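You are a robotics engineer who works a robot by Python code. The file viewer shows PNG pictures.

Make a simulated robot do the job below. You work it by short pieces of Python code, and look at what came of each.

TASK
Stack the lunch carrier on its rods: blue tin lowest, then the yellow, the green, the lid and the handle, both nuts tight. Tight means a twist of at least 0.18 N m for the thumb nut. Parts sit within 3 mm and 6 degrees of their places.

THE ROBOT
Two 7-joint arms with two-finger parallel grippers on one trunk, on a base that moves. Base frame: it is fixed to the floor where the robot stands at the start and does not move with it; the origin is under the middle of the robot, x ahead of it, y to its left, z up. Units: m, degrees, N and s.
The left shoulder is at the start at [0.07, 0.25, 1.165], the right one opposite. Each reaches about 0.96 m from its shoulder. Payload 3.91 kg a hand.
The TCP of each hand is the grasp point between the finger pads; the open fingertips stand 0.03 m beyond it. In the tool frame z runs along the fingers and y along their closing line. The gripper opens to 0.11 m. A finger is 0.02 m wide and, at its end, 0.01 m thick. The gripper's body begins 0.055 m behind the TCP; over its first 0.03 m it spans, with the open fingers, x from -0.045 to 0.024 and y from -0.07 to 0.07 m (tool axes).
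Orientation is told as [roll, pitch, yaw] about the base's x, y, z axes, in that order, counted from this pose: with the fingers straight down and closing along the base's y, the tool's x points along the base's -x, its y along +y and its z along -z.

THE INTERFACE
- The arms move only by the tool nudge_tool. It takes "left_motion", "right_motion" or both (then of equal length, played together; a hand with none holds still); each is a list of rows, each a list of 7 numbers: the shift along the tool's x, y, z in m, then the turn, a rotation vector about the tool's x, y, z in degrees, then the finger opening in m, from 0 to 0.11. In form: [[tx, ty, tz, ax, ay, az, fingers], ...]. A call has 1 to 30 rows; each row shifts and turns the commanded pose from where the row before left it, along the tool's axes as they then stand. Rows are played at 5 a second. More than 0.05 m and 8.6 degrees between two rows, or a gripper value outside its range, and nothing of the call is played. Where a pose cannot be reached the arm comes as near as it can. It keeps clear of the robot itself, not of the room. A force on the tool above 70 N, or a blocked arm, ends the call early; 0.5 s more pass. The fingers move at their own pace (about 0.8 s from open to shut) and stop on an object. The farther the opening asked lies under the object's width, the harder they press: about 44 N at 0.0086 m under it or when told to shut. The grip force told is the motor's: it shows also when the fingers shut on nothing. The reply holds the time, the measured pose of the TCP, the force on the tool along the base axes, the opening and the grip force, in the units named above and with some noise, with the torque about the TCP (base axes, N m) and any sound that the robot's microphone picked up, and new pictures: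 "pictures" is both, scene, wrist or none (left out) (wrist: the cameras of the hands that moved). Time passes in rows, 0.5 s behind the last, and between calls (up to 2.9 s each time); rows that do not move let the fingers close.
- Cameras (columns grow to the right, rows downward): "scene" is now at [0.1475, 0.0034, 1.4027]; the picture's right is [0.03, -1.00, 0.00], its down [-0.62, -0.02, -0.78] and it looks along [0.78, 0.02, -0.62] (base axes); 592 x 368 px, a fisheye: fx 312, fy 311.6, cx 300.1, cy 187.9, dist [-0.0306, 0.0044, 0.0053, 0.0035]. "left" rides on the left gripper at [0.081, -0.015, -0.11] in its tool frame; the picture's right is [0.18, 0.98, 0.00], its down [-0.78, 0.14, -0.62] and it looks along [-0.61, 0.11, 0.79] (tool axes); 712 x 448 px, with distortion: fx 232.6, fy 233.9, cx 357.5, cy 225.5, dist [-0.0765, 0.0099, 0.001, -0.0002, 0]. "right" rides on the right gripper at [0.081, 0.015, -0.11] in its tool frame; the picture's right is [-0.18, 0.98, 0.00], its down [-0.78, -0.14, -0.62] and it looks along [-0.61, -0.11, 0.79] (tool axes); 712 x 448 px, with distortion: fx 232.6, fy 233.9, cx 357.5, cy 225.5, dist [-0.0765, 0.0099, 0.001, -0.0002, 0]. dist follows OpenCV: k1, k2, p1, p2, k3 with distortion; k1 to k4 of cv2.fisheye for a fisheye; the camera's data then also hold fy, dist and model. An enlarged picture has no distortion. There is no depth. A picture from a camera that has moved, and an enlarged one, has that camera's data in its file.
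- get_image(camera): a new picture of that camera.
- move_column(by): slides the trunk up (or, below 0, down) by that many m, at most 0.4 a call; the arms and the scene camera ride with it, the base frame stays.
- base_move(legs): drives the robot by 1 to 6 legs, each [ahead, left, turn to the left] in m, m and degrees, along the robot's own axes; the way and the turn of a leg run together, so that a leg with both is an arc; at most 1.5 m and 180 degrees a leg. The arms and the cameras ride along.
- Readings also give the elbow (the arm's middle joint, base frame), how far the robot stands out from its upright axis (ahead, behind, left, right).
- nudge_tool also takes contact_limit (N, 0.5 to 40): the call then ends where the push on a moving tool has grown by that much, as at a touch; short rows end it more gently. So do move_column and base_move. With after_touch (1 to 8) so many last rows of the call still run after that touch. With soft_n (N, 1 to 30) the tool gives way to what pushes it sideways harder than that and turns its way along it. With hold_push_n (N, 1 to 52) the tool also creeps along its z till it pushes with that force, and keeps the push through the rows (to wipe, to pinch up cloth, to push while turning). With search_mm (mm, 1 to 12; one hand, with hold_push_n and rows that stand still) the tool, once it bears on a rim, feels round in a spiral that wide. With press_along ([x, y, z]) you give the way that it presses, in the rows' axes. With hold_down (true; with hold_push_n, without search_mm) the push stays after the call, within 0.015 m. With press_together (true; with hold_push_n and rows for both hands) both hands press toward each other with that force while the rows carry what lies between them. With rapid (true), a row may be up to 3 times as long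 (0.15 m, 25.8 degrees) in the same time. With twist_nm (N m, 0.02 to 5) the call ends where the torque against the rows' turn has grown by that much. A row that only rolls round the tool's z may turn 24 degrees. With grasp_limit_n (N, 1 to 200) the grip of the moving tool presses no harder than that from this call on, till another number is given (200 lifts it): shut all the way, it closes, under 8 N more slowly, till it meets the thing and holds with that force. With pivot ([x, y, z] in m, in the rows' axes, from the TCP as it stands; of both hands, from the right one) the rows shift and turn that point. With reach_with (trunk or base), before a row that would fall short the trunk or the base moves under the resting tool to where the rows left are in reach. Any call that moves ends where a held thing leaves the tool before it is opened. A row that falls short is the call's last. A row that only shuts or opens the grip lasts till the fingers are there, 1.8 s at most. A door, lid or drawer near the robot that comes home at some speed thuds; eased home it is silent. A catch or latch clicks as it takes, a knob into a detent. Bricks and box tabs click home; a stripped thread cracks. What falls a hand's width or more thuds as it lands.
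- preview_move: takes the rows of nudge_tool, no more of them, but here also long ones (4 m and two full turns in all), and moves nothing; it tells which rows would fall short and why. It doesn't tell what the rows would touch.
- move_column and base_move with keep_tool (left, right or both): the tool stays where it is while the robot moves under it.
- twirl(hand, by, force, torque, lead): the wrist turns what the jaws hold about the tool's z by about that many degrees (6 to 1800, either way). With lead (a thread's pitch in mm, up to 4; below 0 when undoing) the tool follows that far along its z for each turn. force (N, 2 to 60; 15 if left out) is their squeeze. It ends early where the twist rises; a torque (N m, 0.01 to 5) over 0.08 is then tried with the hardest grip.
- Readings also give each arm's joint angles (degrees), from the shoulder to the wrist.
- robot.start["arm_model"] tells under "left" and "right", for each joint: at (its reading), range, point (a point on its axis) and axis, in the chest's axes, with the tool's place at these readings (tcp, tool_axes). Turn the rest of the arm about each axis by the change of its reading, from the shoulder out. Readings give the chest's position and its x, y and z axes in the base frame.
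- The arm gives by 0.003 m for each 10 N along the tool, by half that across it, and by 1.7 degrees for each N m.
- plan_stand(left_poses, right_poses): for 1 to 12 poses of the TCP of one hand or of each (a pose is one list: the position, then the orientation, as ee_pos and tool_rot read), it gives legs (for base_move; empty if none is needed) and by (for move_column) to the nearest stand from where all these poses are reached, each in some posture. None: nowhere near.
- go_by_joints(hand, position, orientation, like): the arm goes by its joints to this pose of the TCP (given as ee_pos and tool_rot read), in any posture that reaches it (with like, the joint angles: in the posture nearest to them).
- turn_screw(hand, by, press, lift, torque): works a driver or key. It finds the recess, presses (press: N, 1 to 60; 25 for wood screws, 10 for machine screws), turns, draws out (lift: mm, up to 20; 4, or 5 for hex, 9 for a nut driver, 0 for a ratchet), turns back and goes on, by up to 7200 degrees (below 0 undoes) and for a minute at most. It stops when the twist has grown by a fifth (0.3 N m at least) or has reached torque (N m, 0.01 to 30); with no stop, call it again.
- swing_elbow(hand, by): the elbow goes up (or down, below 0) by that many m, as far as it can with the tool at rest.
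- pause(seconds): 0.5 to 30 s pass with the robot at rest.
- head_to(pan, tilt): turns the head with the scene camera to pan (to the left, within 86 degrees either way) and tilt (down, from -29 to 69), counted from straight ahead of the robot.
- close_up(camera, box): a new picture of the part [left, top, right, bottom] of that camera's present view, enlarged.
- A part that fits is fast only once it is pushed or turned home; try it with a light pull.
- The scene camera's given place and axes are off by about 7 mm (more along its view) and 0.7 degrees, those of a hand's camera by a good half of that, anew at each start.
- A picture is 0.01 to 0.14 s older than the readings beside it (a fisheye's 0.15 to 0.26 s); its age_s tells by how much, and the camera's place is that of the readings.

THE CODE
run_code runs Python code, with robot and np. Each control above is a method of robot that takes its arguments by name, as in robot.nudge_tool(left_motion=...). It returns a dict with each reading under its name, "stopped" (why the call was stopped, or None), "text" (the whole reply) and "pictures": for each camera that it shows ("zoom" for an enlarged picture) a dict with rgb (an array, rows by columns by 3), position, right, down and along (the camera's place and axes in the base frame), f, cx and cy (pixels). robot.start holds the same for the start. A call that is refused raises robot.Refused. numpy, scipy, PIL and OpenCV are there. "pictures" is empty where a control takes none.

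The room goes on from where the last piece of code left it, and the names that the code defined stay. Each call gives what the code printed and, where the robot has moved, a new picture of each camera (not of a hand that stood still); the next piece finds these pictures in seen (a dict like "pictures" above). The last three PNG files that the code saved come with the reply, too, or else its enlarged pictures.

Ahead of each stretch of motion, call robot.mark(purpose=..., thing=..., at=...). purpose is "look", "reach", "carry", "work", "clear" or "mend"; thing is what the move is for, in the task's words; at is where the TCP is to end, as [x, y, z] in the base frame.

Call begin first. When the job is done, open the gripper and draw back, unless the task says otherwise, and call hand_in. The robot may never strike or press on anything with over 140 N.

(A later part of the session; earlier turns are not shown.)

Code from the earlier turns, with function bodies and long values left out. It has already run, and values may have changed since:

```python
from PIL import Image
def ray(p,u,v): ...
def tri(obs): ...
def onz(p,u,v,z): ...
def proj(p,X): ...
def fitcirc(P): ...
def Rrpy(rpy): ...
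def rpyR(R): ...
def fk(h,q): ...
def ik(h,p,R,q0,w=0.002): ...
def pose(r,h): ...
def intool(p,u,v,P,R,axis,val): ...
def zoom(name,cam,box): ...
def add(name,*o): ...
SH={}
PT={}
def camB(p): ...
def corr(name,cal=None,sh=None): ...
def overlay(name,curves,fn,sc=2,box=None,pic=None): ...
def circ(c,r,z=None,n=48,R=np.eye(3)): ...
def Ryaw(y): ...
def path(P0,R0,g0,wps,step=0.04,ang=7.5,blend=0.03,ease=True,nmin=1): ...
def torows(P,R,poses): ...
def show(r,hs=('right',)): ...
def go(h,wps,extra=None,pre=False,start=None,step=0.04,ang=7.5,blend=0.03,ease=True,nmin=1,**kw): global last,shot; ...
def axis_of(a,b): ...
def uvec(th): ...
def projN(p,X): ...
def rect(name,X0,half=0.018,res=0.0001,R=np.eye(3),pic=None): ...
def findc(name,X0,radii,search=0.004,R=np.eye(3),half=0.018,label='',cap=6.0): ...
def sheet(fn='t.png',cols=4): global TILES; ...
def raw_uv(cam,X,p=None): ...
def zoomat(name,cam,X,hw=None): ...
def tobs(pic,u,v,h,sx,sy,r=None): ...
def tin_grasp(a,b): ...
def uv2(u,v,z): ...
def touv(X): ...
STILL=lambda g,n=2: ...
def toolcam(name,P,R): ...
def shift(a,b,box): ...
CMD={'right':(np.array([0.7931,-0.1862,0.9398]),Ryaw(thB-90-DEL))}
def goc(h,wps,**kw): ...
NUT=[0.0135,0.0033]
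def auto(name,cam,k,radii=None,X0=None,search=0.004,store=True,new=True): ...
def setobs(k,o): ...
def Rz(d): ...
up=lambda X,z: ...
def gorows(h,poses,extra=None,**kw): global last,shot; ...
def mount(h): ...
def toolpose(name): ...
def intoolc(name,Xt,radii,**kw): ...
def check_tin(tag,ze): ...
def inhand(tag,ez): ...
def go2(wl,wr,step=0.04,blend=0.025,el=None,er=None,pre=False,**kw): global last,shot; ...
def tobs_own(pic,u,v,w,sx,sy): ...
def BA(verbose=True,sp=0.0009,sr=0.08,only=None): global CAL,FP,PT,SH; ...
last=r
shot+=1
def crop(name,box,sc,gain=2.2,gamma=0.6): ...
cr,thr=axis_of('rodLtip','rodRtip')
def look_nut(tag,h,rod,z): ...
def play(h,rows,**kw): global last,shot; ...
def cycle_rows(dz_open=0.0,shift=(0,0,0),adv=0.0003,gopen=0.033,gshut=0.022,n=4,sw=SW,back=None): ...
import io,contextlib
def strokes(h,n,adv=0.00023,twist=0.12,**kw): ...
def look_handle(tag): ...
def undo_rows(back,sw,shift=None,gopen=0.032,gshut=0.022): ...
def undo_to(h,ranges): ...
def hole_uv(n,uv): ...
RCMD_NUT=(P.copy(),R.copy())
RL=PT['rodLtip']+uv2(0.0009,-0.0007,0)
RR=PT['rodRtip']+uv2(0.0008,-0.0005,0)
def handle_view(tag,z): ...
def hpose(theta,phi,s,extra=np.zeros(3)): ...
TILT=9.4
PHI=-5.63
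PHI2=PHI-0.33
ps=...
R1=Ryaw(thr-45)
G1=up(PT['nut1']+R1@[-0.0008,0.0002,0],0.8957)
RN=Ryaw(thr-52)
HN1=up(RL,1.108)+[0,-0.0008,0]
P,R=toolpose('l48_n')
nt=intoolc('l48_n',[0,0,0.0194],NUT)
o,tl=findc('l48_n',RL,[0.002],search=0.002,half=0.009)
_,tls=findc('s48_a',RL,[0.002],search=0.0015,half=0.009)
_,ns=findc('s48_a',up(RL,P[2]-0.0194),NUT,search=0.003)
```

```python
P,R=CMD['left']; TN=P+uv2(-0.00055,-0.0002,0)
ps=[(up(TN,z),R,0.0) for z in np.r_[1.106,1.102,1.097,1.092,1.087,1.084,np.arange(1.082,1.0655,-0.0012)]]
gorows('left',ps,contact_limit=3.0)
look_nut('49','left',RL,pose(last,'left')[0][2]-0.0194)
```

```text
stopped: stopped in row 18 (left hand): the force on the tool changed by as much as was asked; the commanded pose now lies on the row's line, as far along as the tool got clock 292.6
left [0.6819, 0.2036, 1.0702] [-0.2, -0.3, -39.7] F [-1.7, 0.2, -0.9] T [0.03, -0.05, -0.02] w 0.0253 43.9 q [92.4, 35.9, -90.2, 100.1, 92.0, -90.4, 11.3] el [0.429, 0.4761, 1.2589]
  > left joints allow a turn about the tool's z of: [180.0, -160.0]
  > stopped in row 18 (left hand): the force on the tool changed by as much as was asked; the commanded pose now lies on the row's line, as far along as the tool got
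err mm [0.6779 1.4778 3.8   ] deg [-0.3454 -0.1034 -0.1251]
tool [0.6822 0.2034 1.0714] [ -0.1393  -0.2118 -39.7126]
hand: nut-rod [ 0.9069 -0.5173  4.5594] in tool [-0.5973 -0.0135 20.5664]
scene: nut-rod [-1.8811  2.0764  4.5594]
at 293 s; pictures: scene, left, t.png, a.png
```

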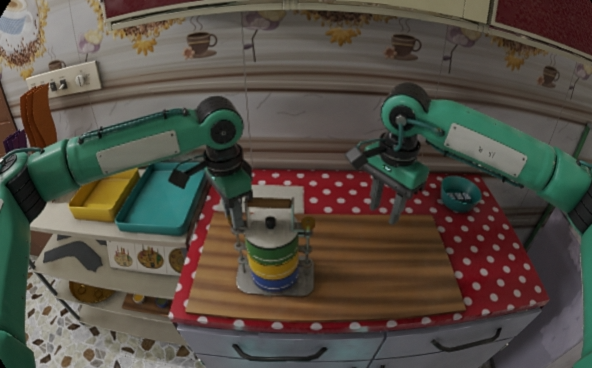

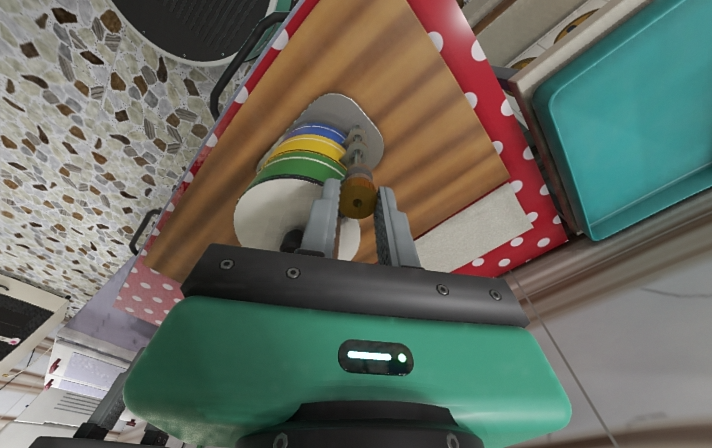

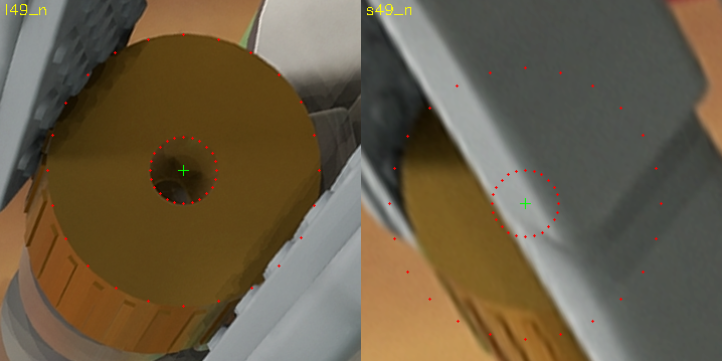

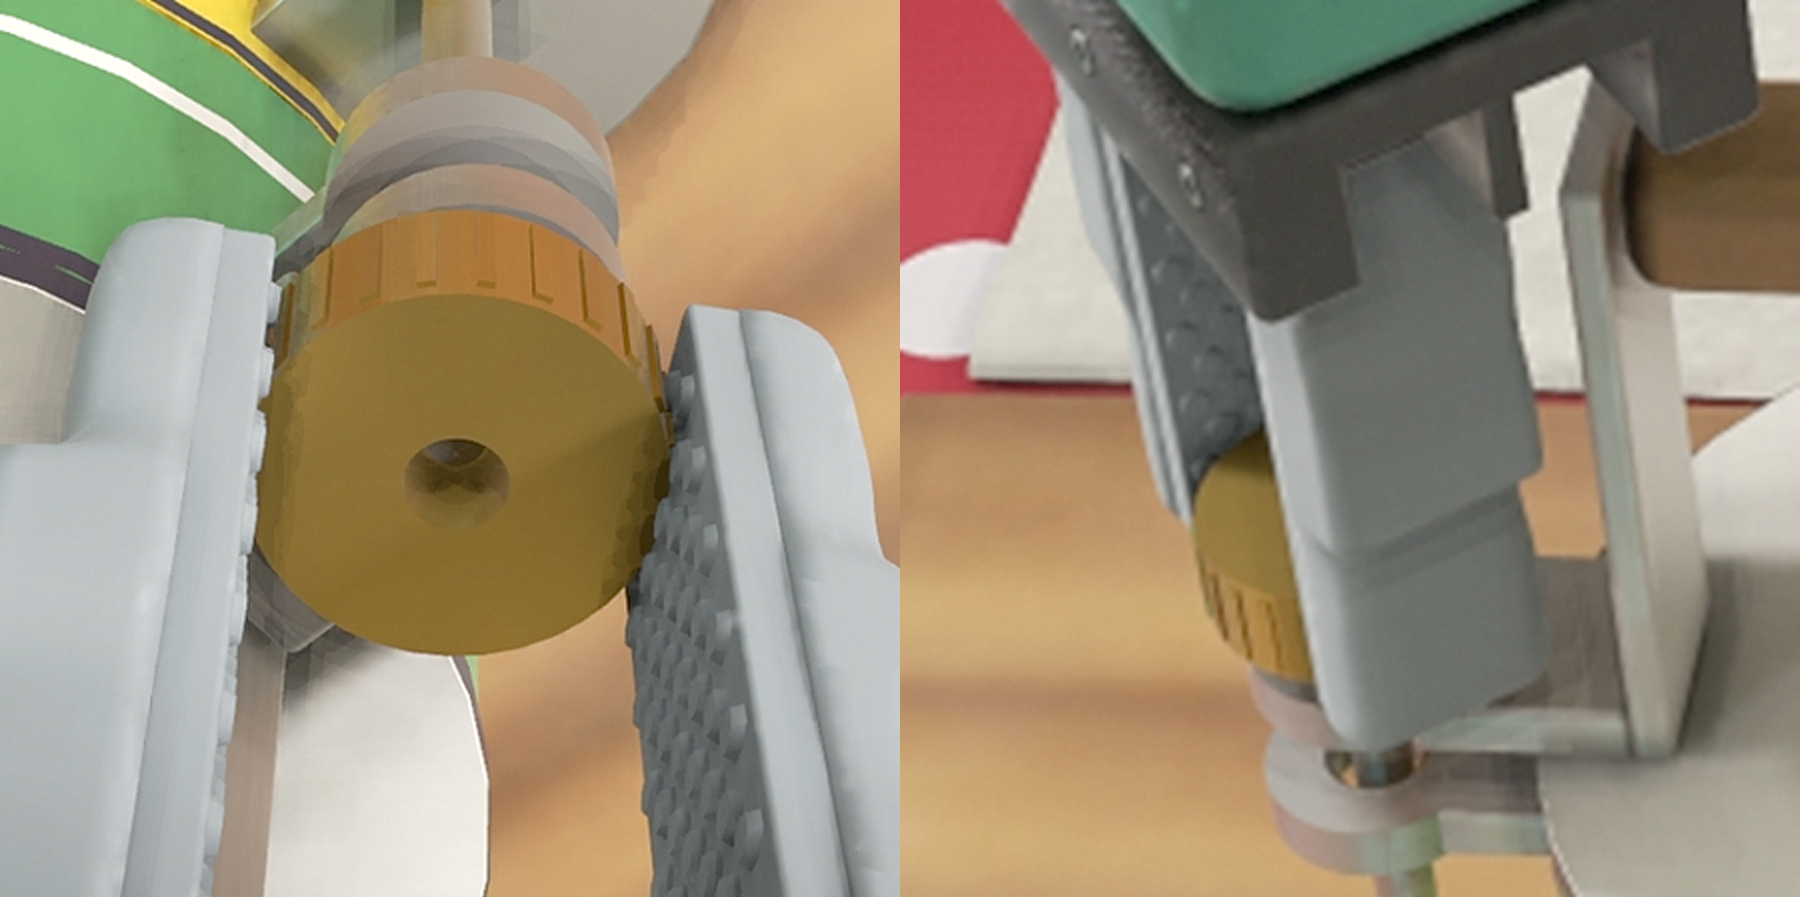

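```python
CMD['left']=(up(TN,1.0703),CMD['left'][1])
robot.mark(purpose='work',thing='thumb nut',at=up(TN,1.067).tolist())
play('left',STILL(0.0,2)+[[0,0,0,0,0,77/5,0.0]]*5+STILL(0.0,2),hold_push_n=4.0)
F=np.array(last['left_mean force']); P,R=CMD['left']; print(F)
CMD['left']=(up(P,1.069),R)
SW=78.0
sh_=R.T@np.r_[F[:2]*0.00012,0]
with contextlib.redirect_stdout(io.StringIO()): r=play('left',cycle_rows(dz_open=0.0012,shift=sh_,adv=0.00018,sw=SW)+cycle_rows(adv=0.00018,sw=SW)+STILL(0.022,1),twist_nm=0.12)
show(r,('left',))
if not r['stopped']: strokes('left',10,adv=0.00018,sw=SW)
look_nut('50','left',RL,1.0485)
```

```text
stopped: None clock 294.7
left [0.682, 0.2035, 1.0699] [0.0, -0.2, -116.5] F [-1.1, 1.5, 3.1] T [0.01, 0.18, 0.06] w 0.0253 43.3 q [90.2, 35.7, -87.4, 99.9, 90.6, -92.5, -65.4] el [0.4302, 0.4809, 1.2443]
  > left_mean force: [0.29, 0.62, 3.69]
  > right_mean force: [0.14, 0.04, -0.28]
  > left joints allow a turn about the tool's z of: [100.0, -230.0]
[0.29 0.62 3.69]
stopped: None clock 301.3
left [0.6819, 0.2028, 1.07] [0.0, -0.2, -116.9] F [-0.2, -1.4, -0.2] T [-0.02, 0.03, 0.02] w 0.0255 15.4 q [89.9, 35.8, -87.2, 100.0, 90.4, -92.5, -65.7] el [0.428, 0.4805, 1.2433]
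  > left joints allow a turn about the tool's z of: [100.0, -230.0]
2 308.2 [0.6826, 0.2034, 1.0697] [-0.1, -0.2, -116.6] F [-0.8, 0.0, 2.3] T [0.01, 0.03, -0.02] 0.0259 18.0 None []
4 314.5 [0.6821, 0.203, 1.0693] [0.0, 0.0, -116.6] F [0.5, 0.1, 1.2] T [-0.02, 0.02, 0.04] 0.0262 19.9 None []
6 321.1 [0.6811, 0.2041, 1.0685] [-0.1, -0.1, -116.7] F [-1.9, 0.3, 0.7] T [-0.04, -0.03, 0.03] 0.026 18.3 None []
8 327.0 [0.6815, 0.2044, 1.0681] [-0.1, -0.1, -116.5] F [-1.4, 0.4, 1.9] T [0.02, -0.02, -0.02] 0.0256 15.8 None []
10 333.4 [0.6813, 0.2032, 1.0696] [-0.2, -0.2, -116.7] F [-1.8, 0.4, 0.8] T [-0.04, -0.03, 0.0] 0.0257 15.5 None []
tool [0.6811 0.2028 1.068 ] [  -0.1599   -0.15   -116.7069]
hand: nut-rod [-0.6371  0.3523  2.2594] in tool [ 0.6047 -0.3133 19.4704]
scene: nut-rod [-0.5246  0.8395  2.2594]
at 333 s; pictures: scene, left, t.png, a.png
```

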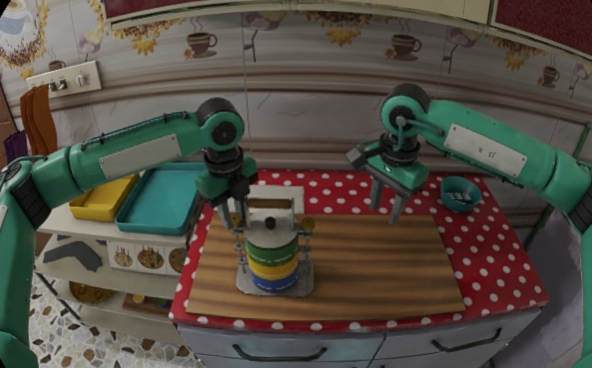

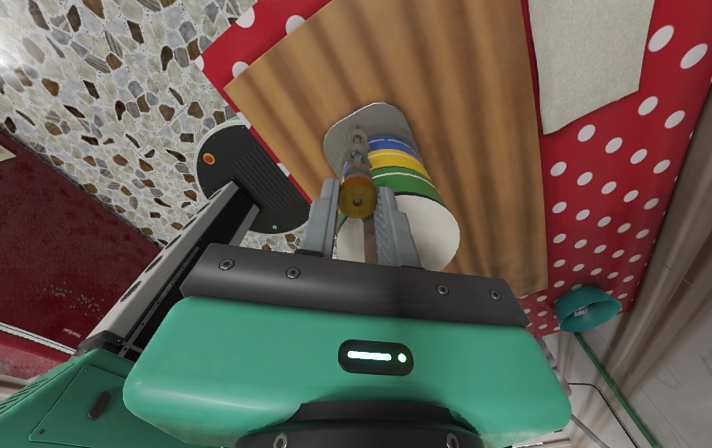

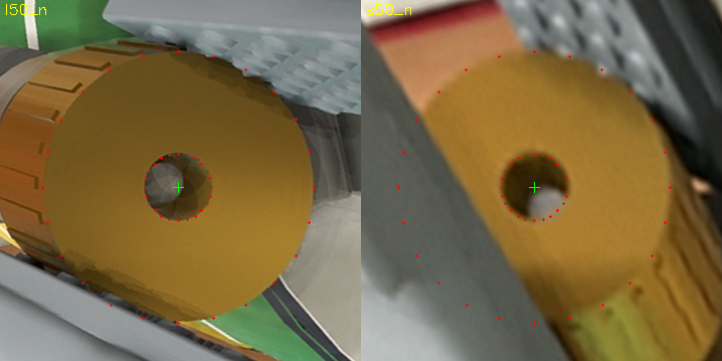

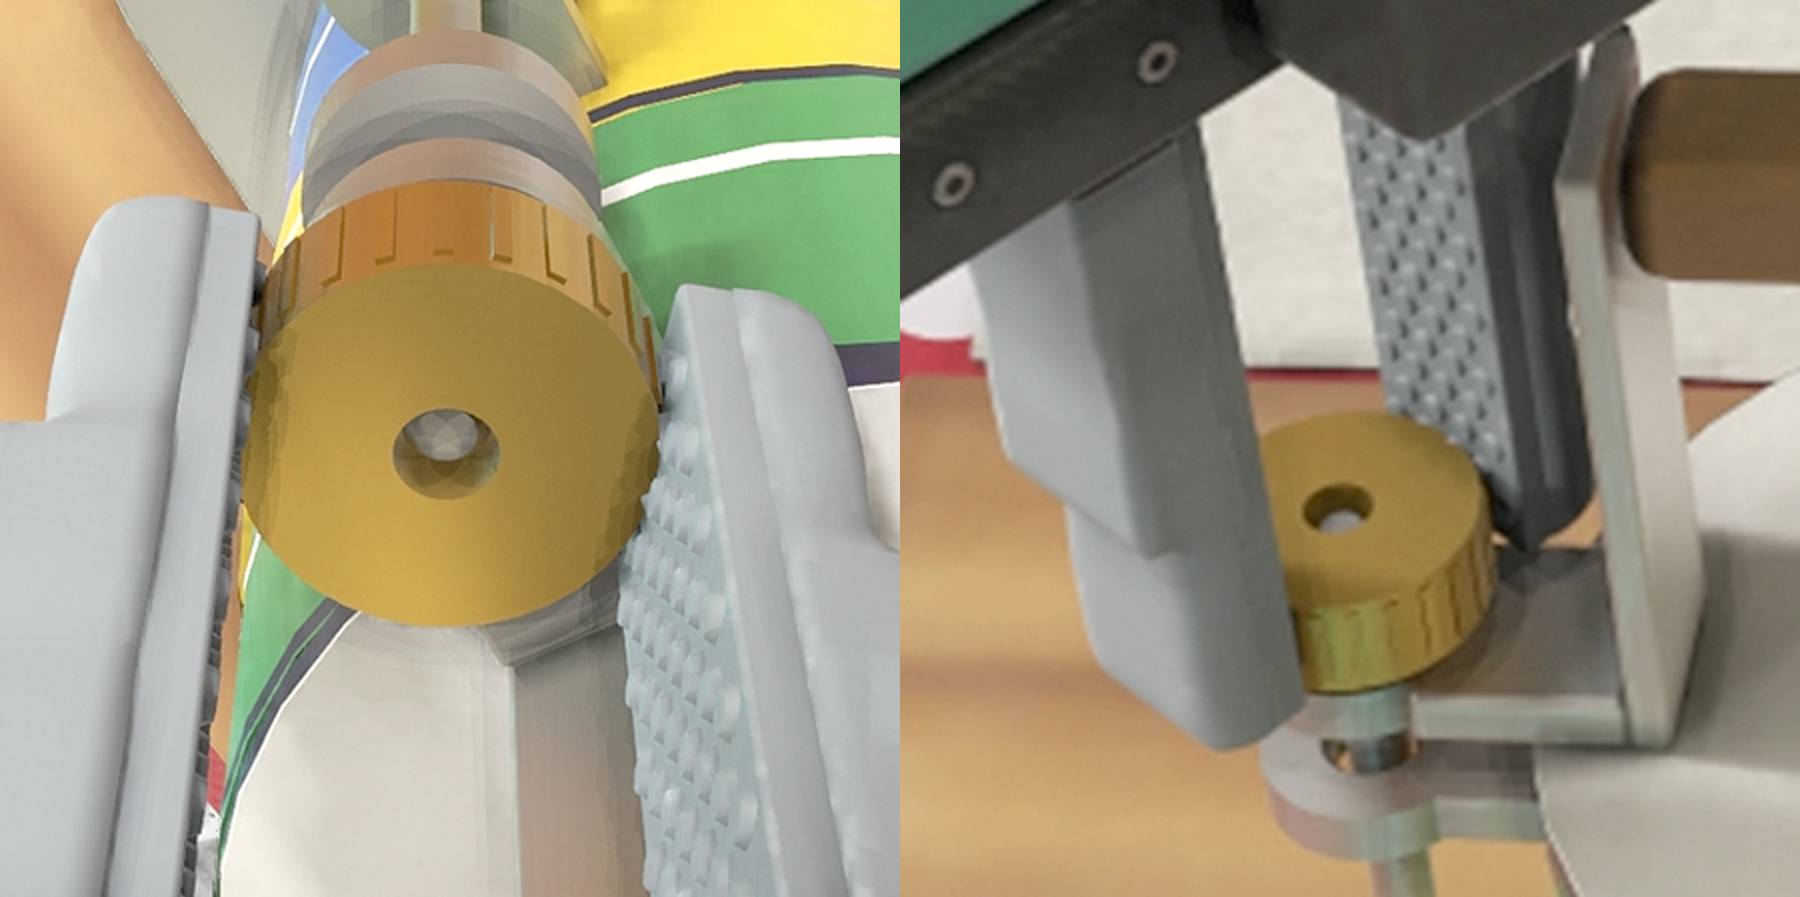

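```python
r=strokes('left',4,adv=0.0001,sw=SW)
for i in range(4):
    if r['stopped']: break
    r=play('left',cycle_rows(adv=0.0,sw=SW,n=9)+STILL(0.022,1),twist_nm=0.12)
look_nut('51','left',RL,1.0475); zoom('s51_a','scene',[225,185,322,282]); overlay('s51_a',[],'b.png',2);
```

```text
2 340.1 [0.6812, 0.2029, 1.0692] [-0.1, -0.2, -116.7] F [-2.3, 0.1, -0.6] T [-0.03, 0.07, 0.02] 0.026 18.2 None []
4 346.5 [0.681, 0.2042, 1.0665] [-0.1, -0.2, -116.9] F [-4.2, -1.6, -0.2] T [-0.02, -0.04, 0.03] 0.026 20.0 None []
stopped: None clock 350.9
left [0.6803, 0.2041, 1.0671] [-0.1, -0.1, -116.4] F [-1.7, -0.1, 0.5] T [0.01, -0.03, 0.0] w 0.0257 16.7 q [89.4, 35.8, -86.7, 100.0, 89.9, -92.9, -65.3] el [0.4281, 0.477, 1.2412]
  > left_mean force: [-1.22, 0.17, -0.49]
  > right_mean force: [0.04, 0.12, -0.12]
  > left joints allow a turn about the tool's z of: [100.0, -230.0]
stopped: None clock 355.7
left [0.6801, 0.2036, 1.0673] [0.0, -0.2, -116.5] F [-1.1, -0.3, 0.1] T [0.01, -0.05, -0.04] w 0.026 17.7 q [89.9, 35.8, -87.3, 100.0, 90.4, -92.4, -65.4] el [0.4303, 0.4788, 1.2429]
  > left_mean force: [-1.36, -0.16, -0.07]
  > right_mean force: [0.06, -0.09, -0.18]
  > left joints allow a turn about the tool's z of: [100.0, -230.0]
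stopped: stopped in row 16 (left hand): the torque grew by the amount asked; the commanded pose is now the measured one clock 362.8
left [0.6804, 0.2041, 1.0675] [0.0, -0.3, -104.8] F [-0.3, -0.4, 0.4] T [0.0, -0.05, 0.03] w 0.0257 16.3 q [89.6, 35.9, -86.9, 100.1, 90.2, -92.5, -53.7] el [0.4301, 0.4799, 1.245]
  > left joints allow a turn about the tool's z of: [110.0, -220.0]
  > stopped in row 16 (left hand): the torque grew by the amount asked; the commanded pose is now the measured one
tool [0.6821 0.2029 1.0691] [   0.0029   -0.2364 -104.7937]
hand: nut-rod [ 0.1573 -0.6521  1.2594] in tool [-0.2009 -0.0246 21.6369]
scene: nut-rod [-0.8094  0.4948  1.2594]
s51_a 5.77 times (592, 592, 3) 1800.4 459.5 16.7 [ 0.2831 -0.0331  1.4808]
at 363 s; pictures: scene, left, t.png, a.png, b.png
```

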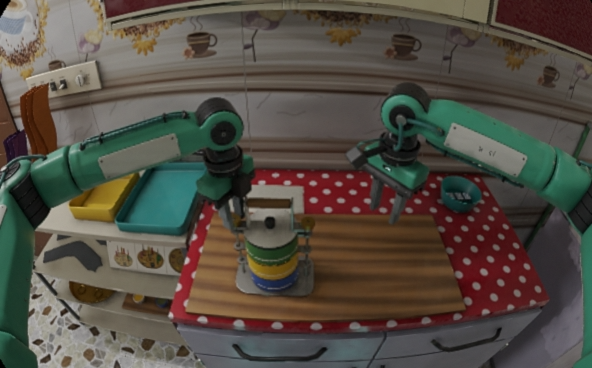

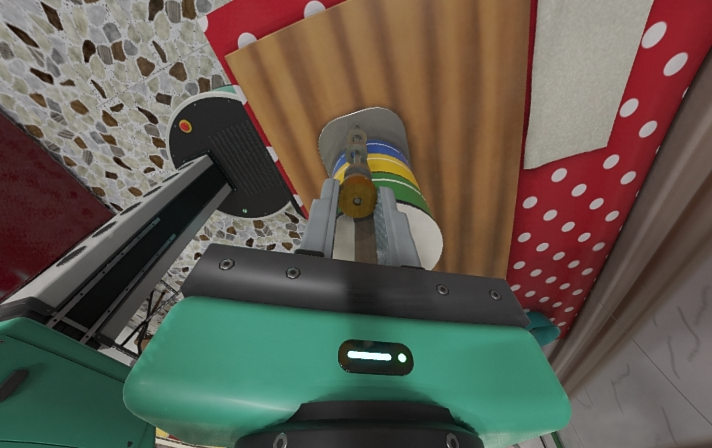

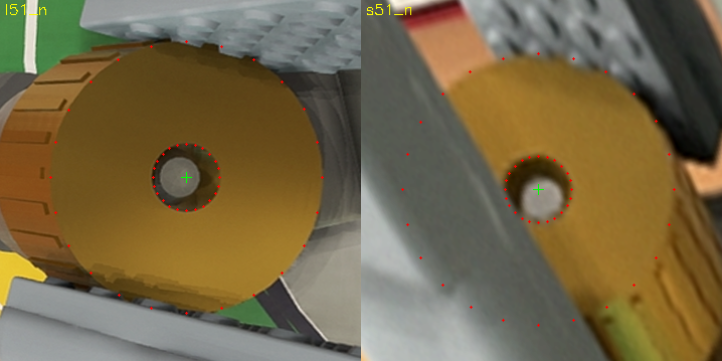

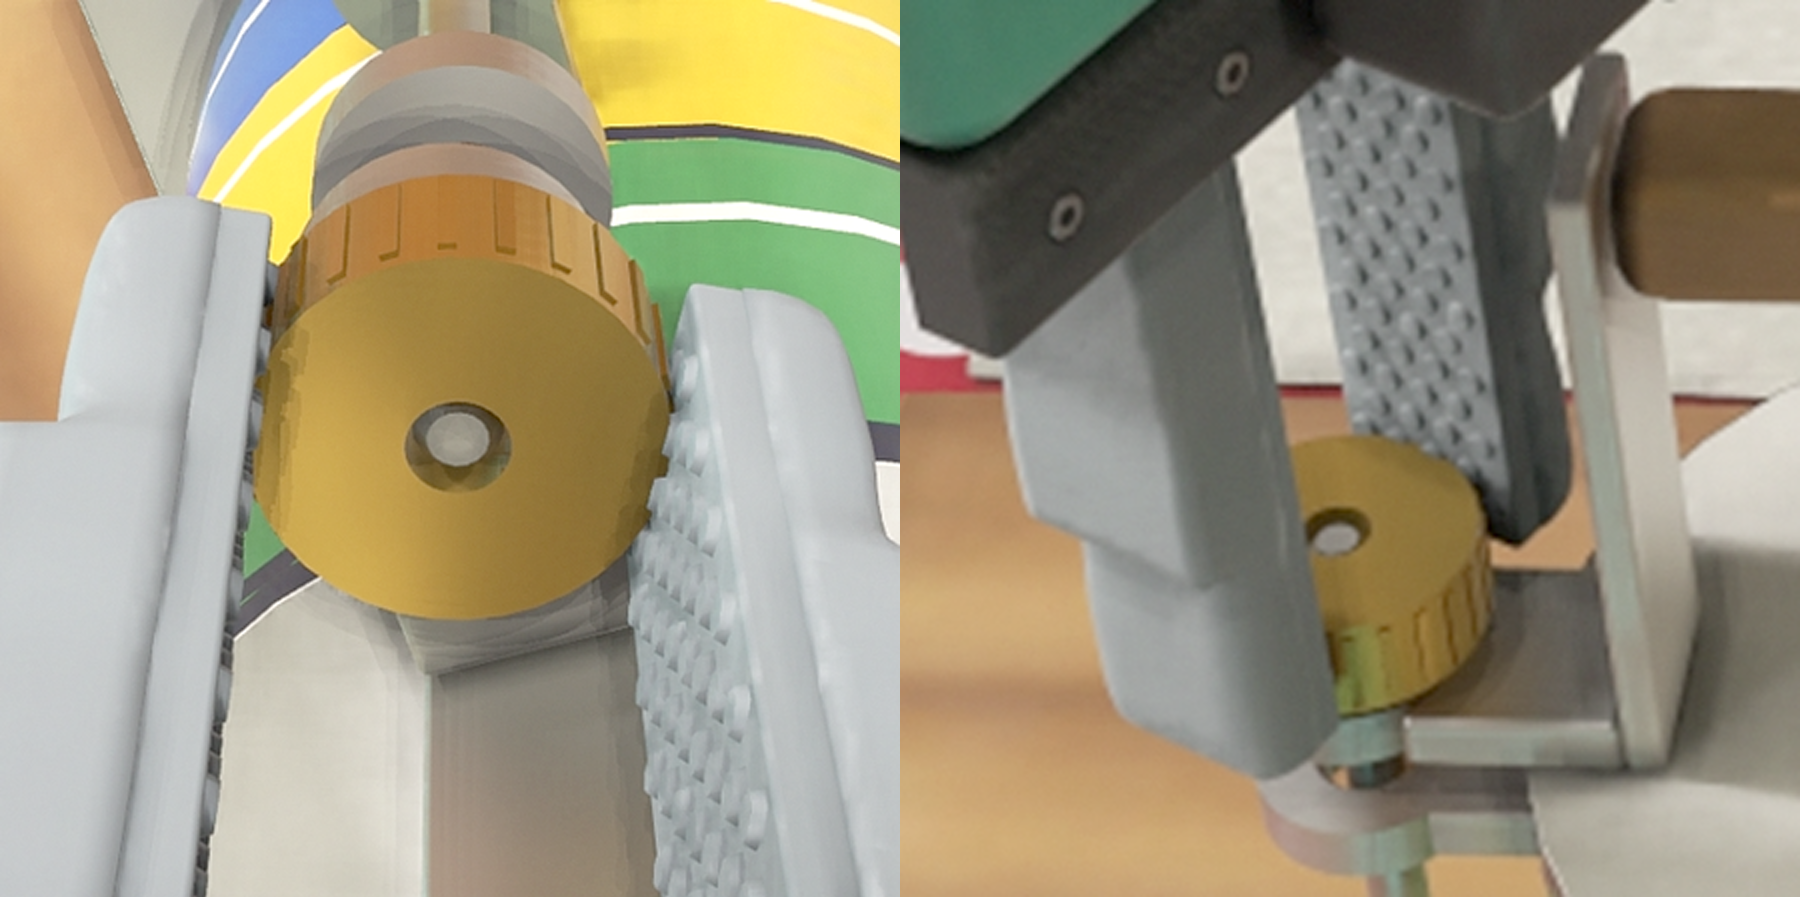

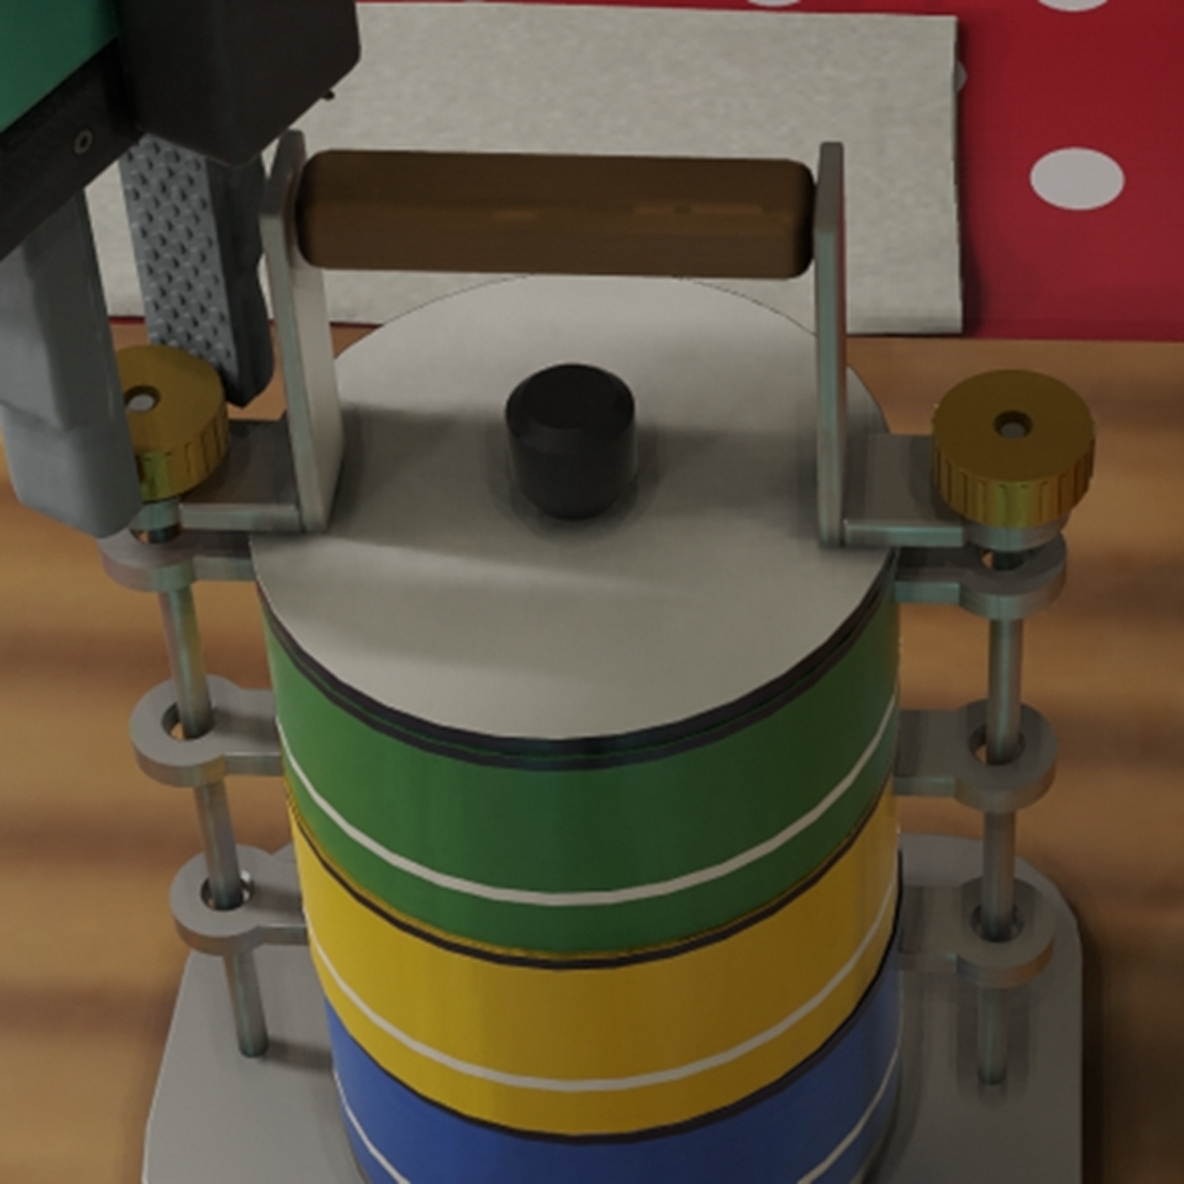

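```python
CMD['left']=pose(last,'left')
r=play('left',STILL(0.0,2)+[[0,0,0,0,0,1.5,0.0]]*8+STILL(0.0,2),twist_nm=0.25)
```

```text
stopped: None clock 365.6
left [0.6803, 0.2043, 1.0674] [0.3, -0.5, -116.7] F [-1.2, 0.5, 0.0] T [-0.05, -0.04, 0.06] w 0.0249 42.6 q [89.2, 36.0, -86.4, 100.1, 90.0, -92.6, -65.6] el [0.4287, 0.4785, 1.2402]
  > left_mean force: [-1.26, 0.33, 0.29]
  > right_mean force: [0.11, 0.22, -0.15]
  > left joints allow a turn about the tool's z of: [100.0, -230.0]
at 366 s; pictures: scene, left
```

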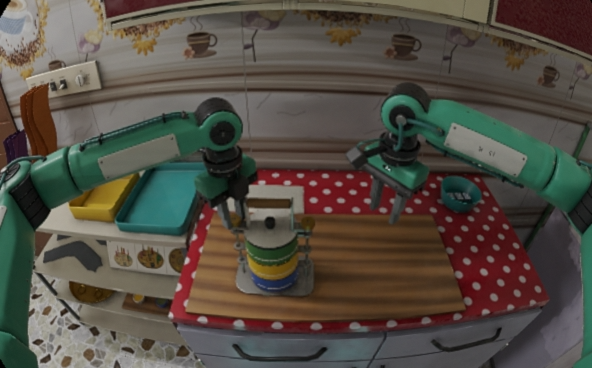

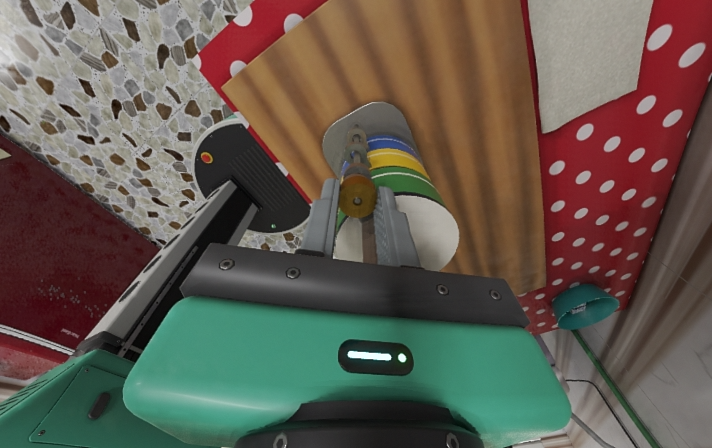

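```python
def tq(h,r=None):
    r=r or last; print(r['clock'],'yaw',r[h+'_tool_rot'],'T',r[h+'_wrist_torque'],'F',r[h+'_wrist_force'],'w',r[h+'_gripper_width'],r['stopped'],[l for l in r['text'].split('\n') if 'sound' in l or 'hear' in l or 'crack' in l])
def quiet(h,rows,**kw):
    with contextlib.redirect_stdout(io.StringIO()): r=play(h,rows,**kw)
    if r['stopped']: CMD[h]=pose(r,h)
    tq(h,r); return r
def regrip(h,yaw=-39.0):
    y=rpyR(CMD[h][1])[2]; b=yaw-y; n=int(np.ceil(b/22))
    return [[0,0,0,0,0,0,0.033]]+[[0,0,0,0,0,float(-b/n),0.033]]*n+[[0,0,0,0,0,0,0.033]]+STILL(0.0,2)
r=quiet('left',regrip('left')+[[0,0,0,0,0,5.2,0.0]]*5,twist_nm=0.25)
for i in range(2):
    if r['stopped'] or r['left_wrist_torque'][2]>0.2: break
    r=quiet('left',[[0,0,0,0,0,5.2,0.0]]*5,twist_nm=float(max(0.1,0.27-r['left_wrist_torque'][2])))
look_nut('52','left',RL,1.047); zoom('s52_a','scene',[225,185,322,282]); overlay('s52_a',[],'b.png',2);
```

```text
369.2 yaw [0.1, -0.2, -64.8] T [0.02, 0.0, 0.2] F [2.8, 0.6, -0.2] w 0.0255 None []
370.6 yaw [0.0, -0.2, -90.7] T [-0.01, -0.06, 0.25] F [-0.5, -0.7, -0.8] w 0.0255 None []
tool [0.6827 0.2037 1.0685] [ -0.0307  -0.1152 -90.8716]
hand: nut-rod [1.0119 0.3822 0.7594] in tool [ 0.2214 -0.0819 21.4547]
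scene: nut-rod [-0.6445  0.7646  0.7594]
s52_a 5.77 times (592, 592, 3) 1800.4 459.5 16.7 [ 0.283  -0.0331  1.4795]
at 371 s; pictures: scene, left, t.png, a.png, b.png
```

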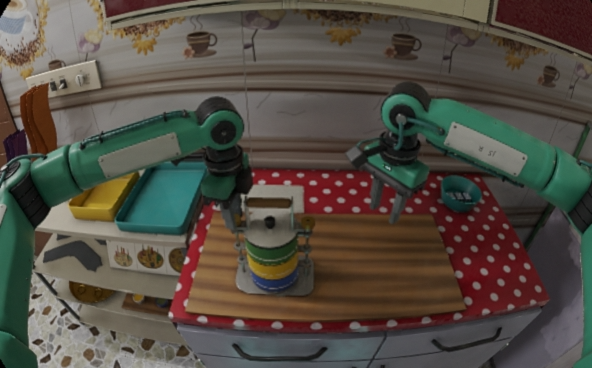

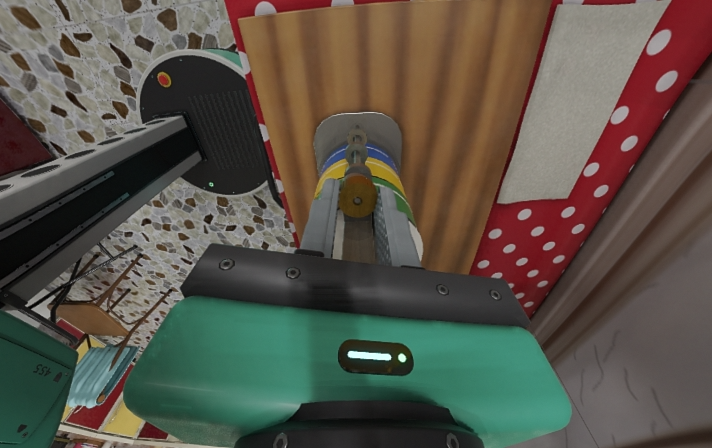

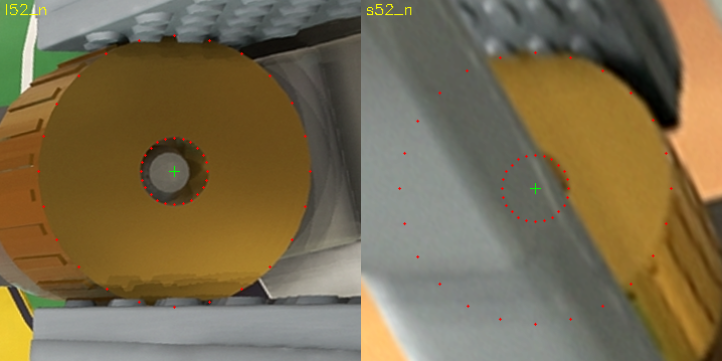

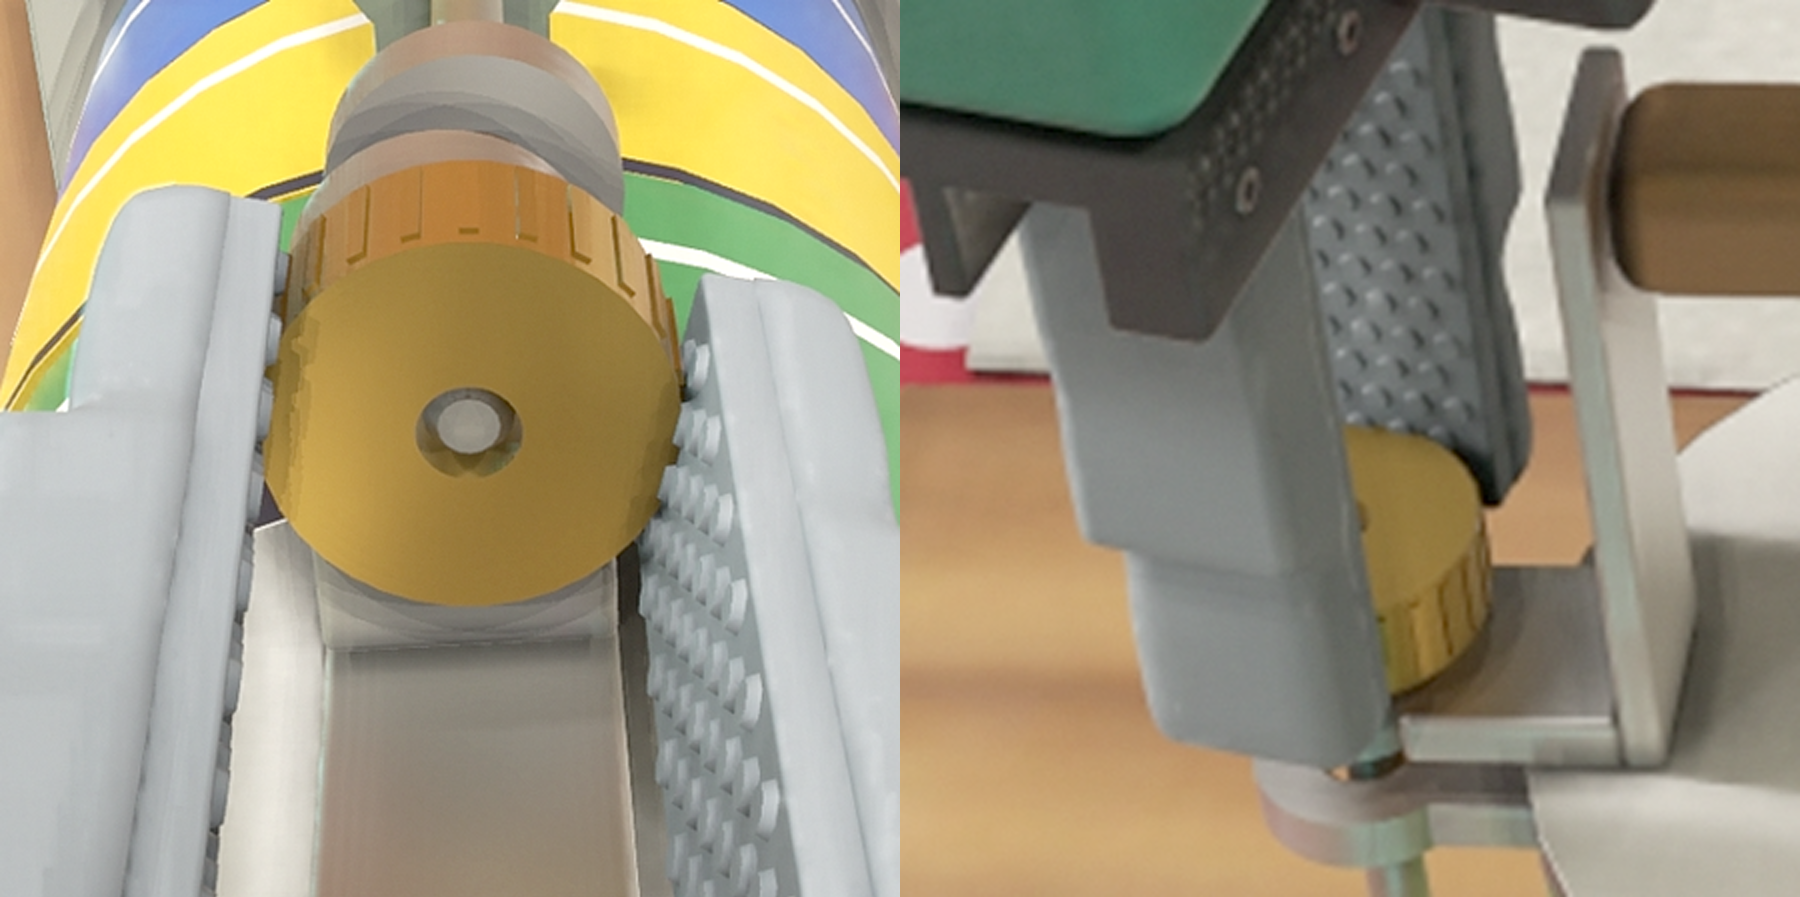

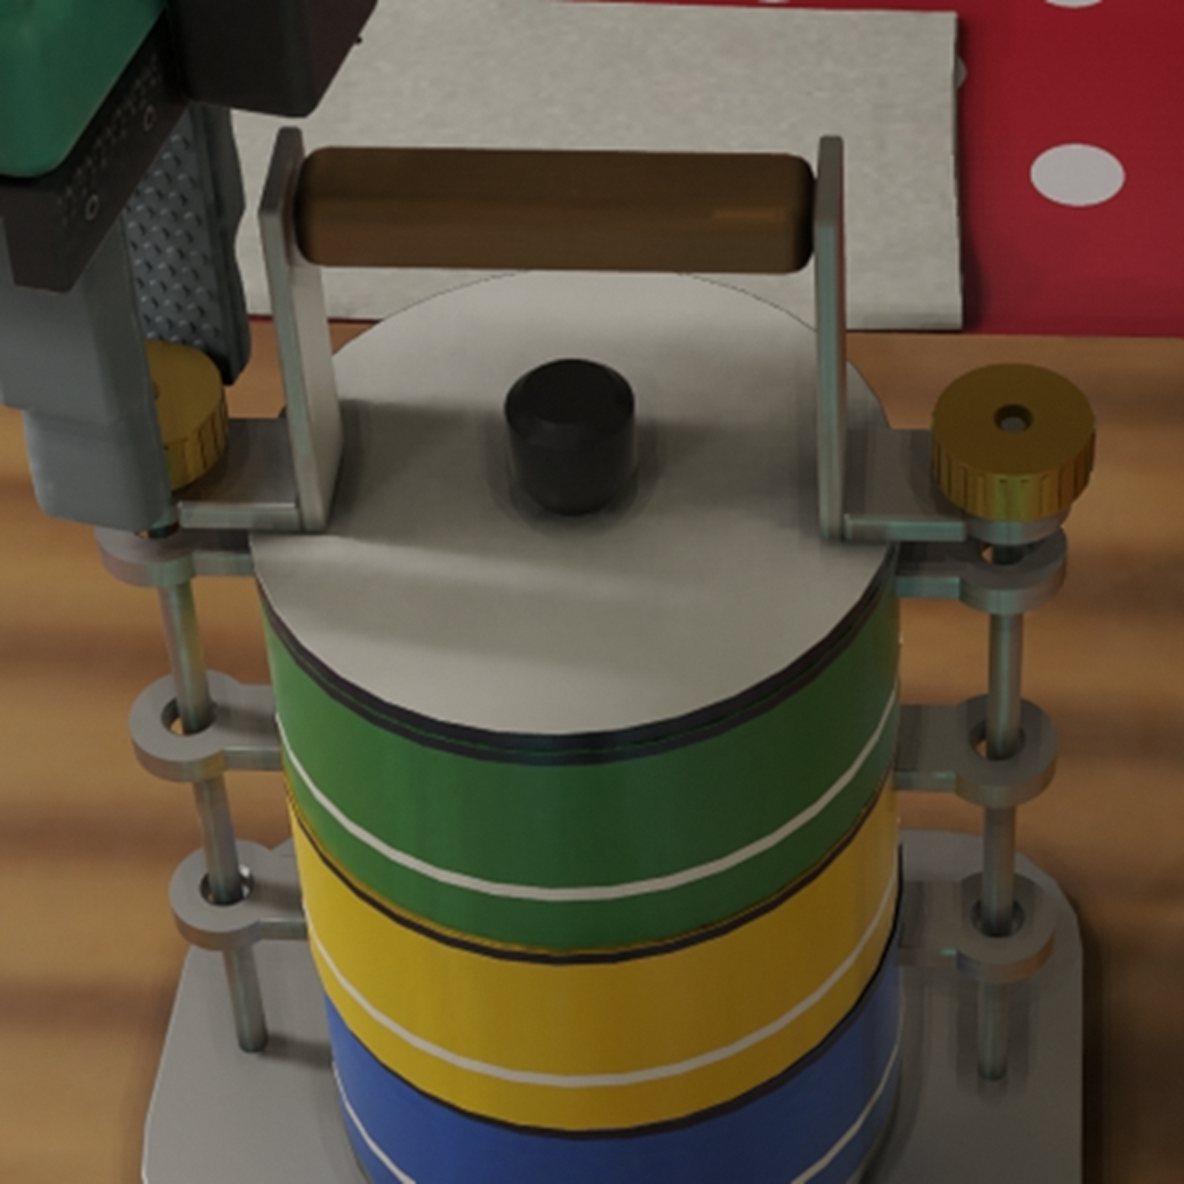

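```python
for i in range(4): last=robot.pause(seconds=0.5); tq('left')
```

```text
371.1 yaw [-0.1, -0.3, -90.8] T [0.0, -0.02, 0.11] F [-1.1, -0.2, 0.5] w 0.0255 None []
371.6 yaw [-0.1, -0.3, -90.8] T [-0.02, -0.07, 0.14] F [-2.8, 0.6, -0.5] w 0.0255 None []
372.1 yaw [-0.1, -0.3, -90.8] T [0.01, 0.02, 0.1] F [-1.9, -0.7, -0.2] w 0.0255 None []
372.6 yaw [-0.1, -0.3, -90.8] T [-0.03, -0.01, 0.08] F [-1.8, -0.1, -0.7] w 0.0255 None []
at 373 s; pictures: scene
```

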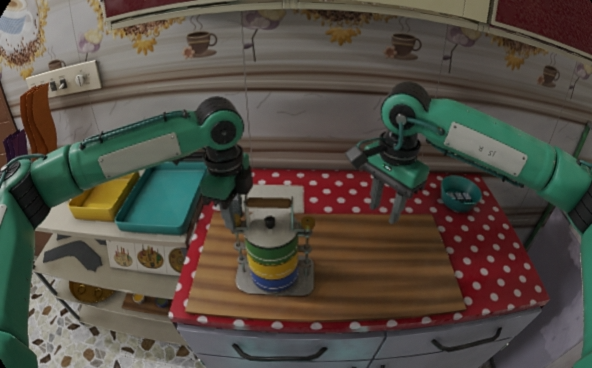

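```python
r=quiet('left',[[0,0,0,0,0,2.5,0.0]]*10,twist_nm=0.22)
zoomat('l53_n','left',up(RL,1.05),42); Image.fromarray(crop('l53_n',[130,0,580,449],2,1.3,0.7)).save('a.png')
```

```text
375.7 yaw [0.0, -0.2, -115.3] T [-0.02, -0.02, 0.28] F [-1.0, 0.1, 0.0] w 0.0255 None []
at 376 s; pictures: scene, left, a.png
```

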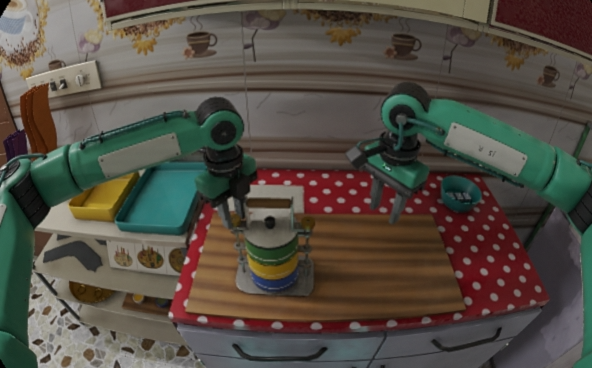

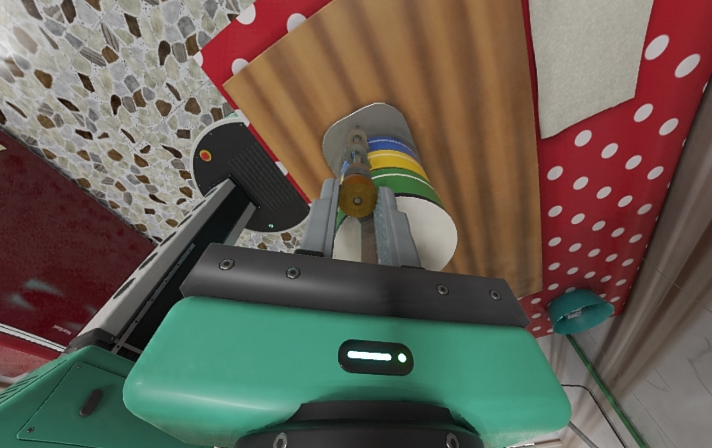

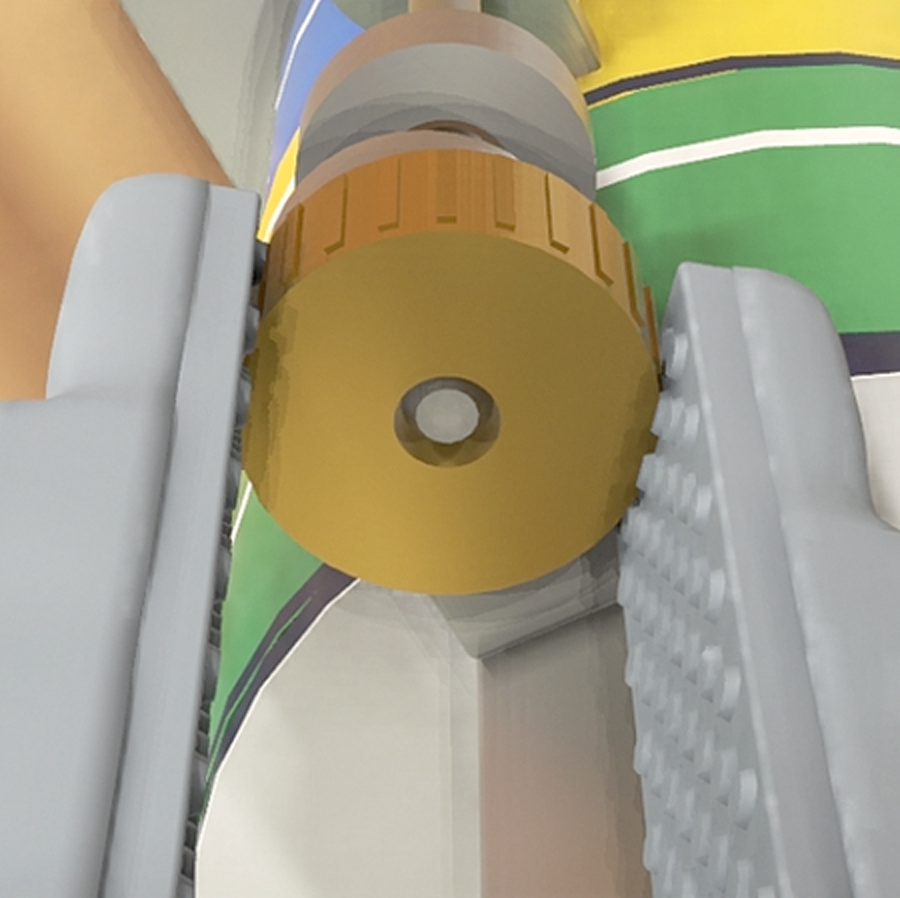

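```python
look_handle('53'); SH[('scene',shot)]=SH[('scene',21)].copy(); ps=corr('s53_a')
_,nr=findc('s53_a',up(RR,1.0478),NUT,search=0.004); print('right nut vs RR',1000*touv(nr-RR))
_,nr0=findc('s42_a',up(RR,1.0478),NUT,search=0.004); print('at shot 42',1000*touv(nr0-RR))
_,nr1=findc('s52_a',up(RR,1.0478),NUT,search=0.004); print('at shot 52',1000*touv(nr1-RR)); sheet()
print(RCMD_NUT[0],CMD['right'][0])
```

```text
s53_a 5.77 times (592, 592, 3) 1800.4 459.5 16.7 [ 0.283  -0.0331  1.4799]
right nut vs RR [-0.4497  0.7196  1.5091]
at shot 42 [0.2174 0.0524 1.5091]
at shot 52 [-0.3297  0.7945  1.5091]
[0.7123 0.0568 1.0675] [ 0.7383 -0.0861  1.105 ]
at 376 s; pictures: a.png, t.png
```

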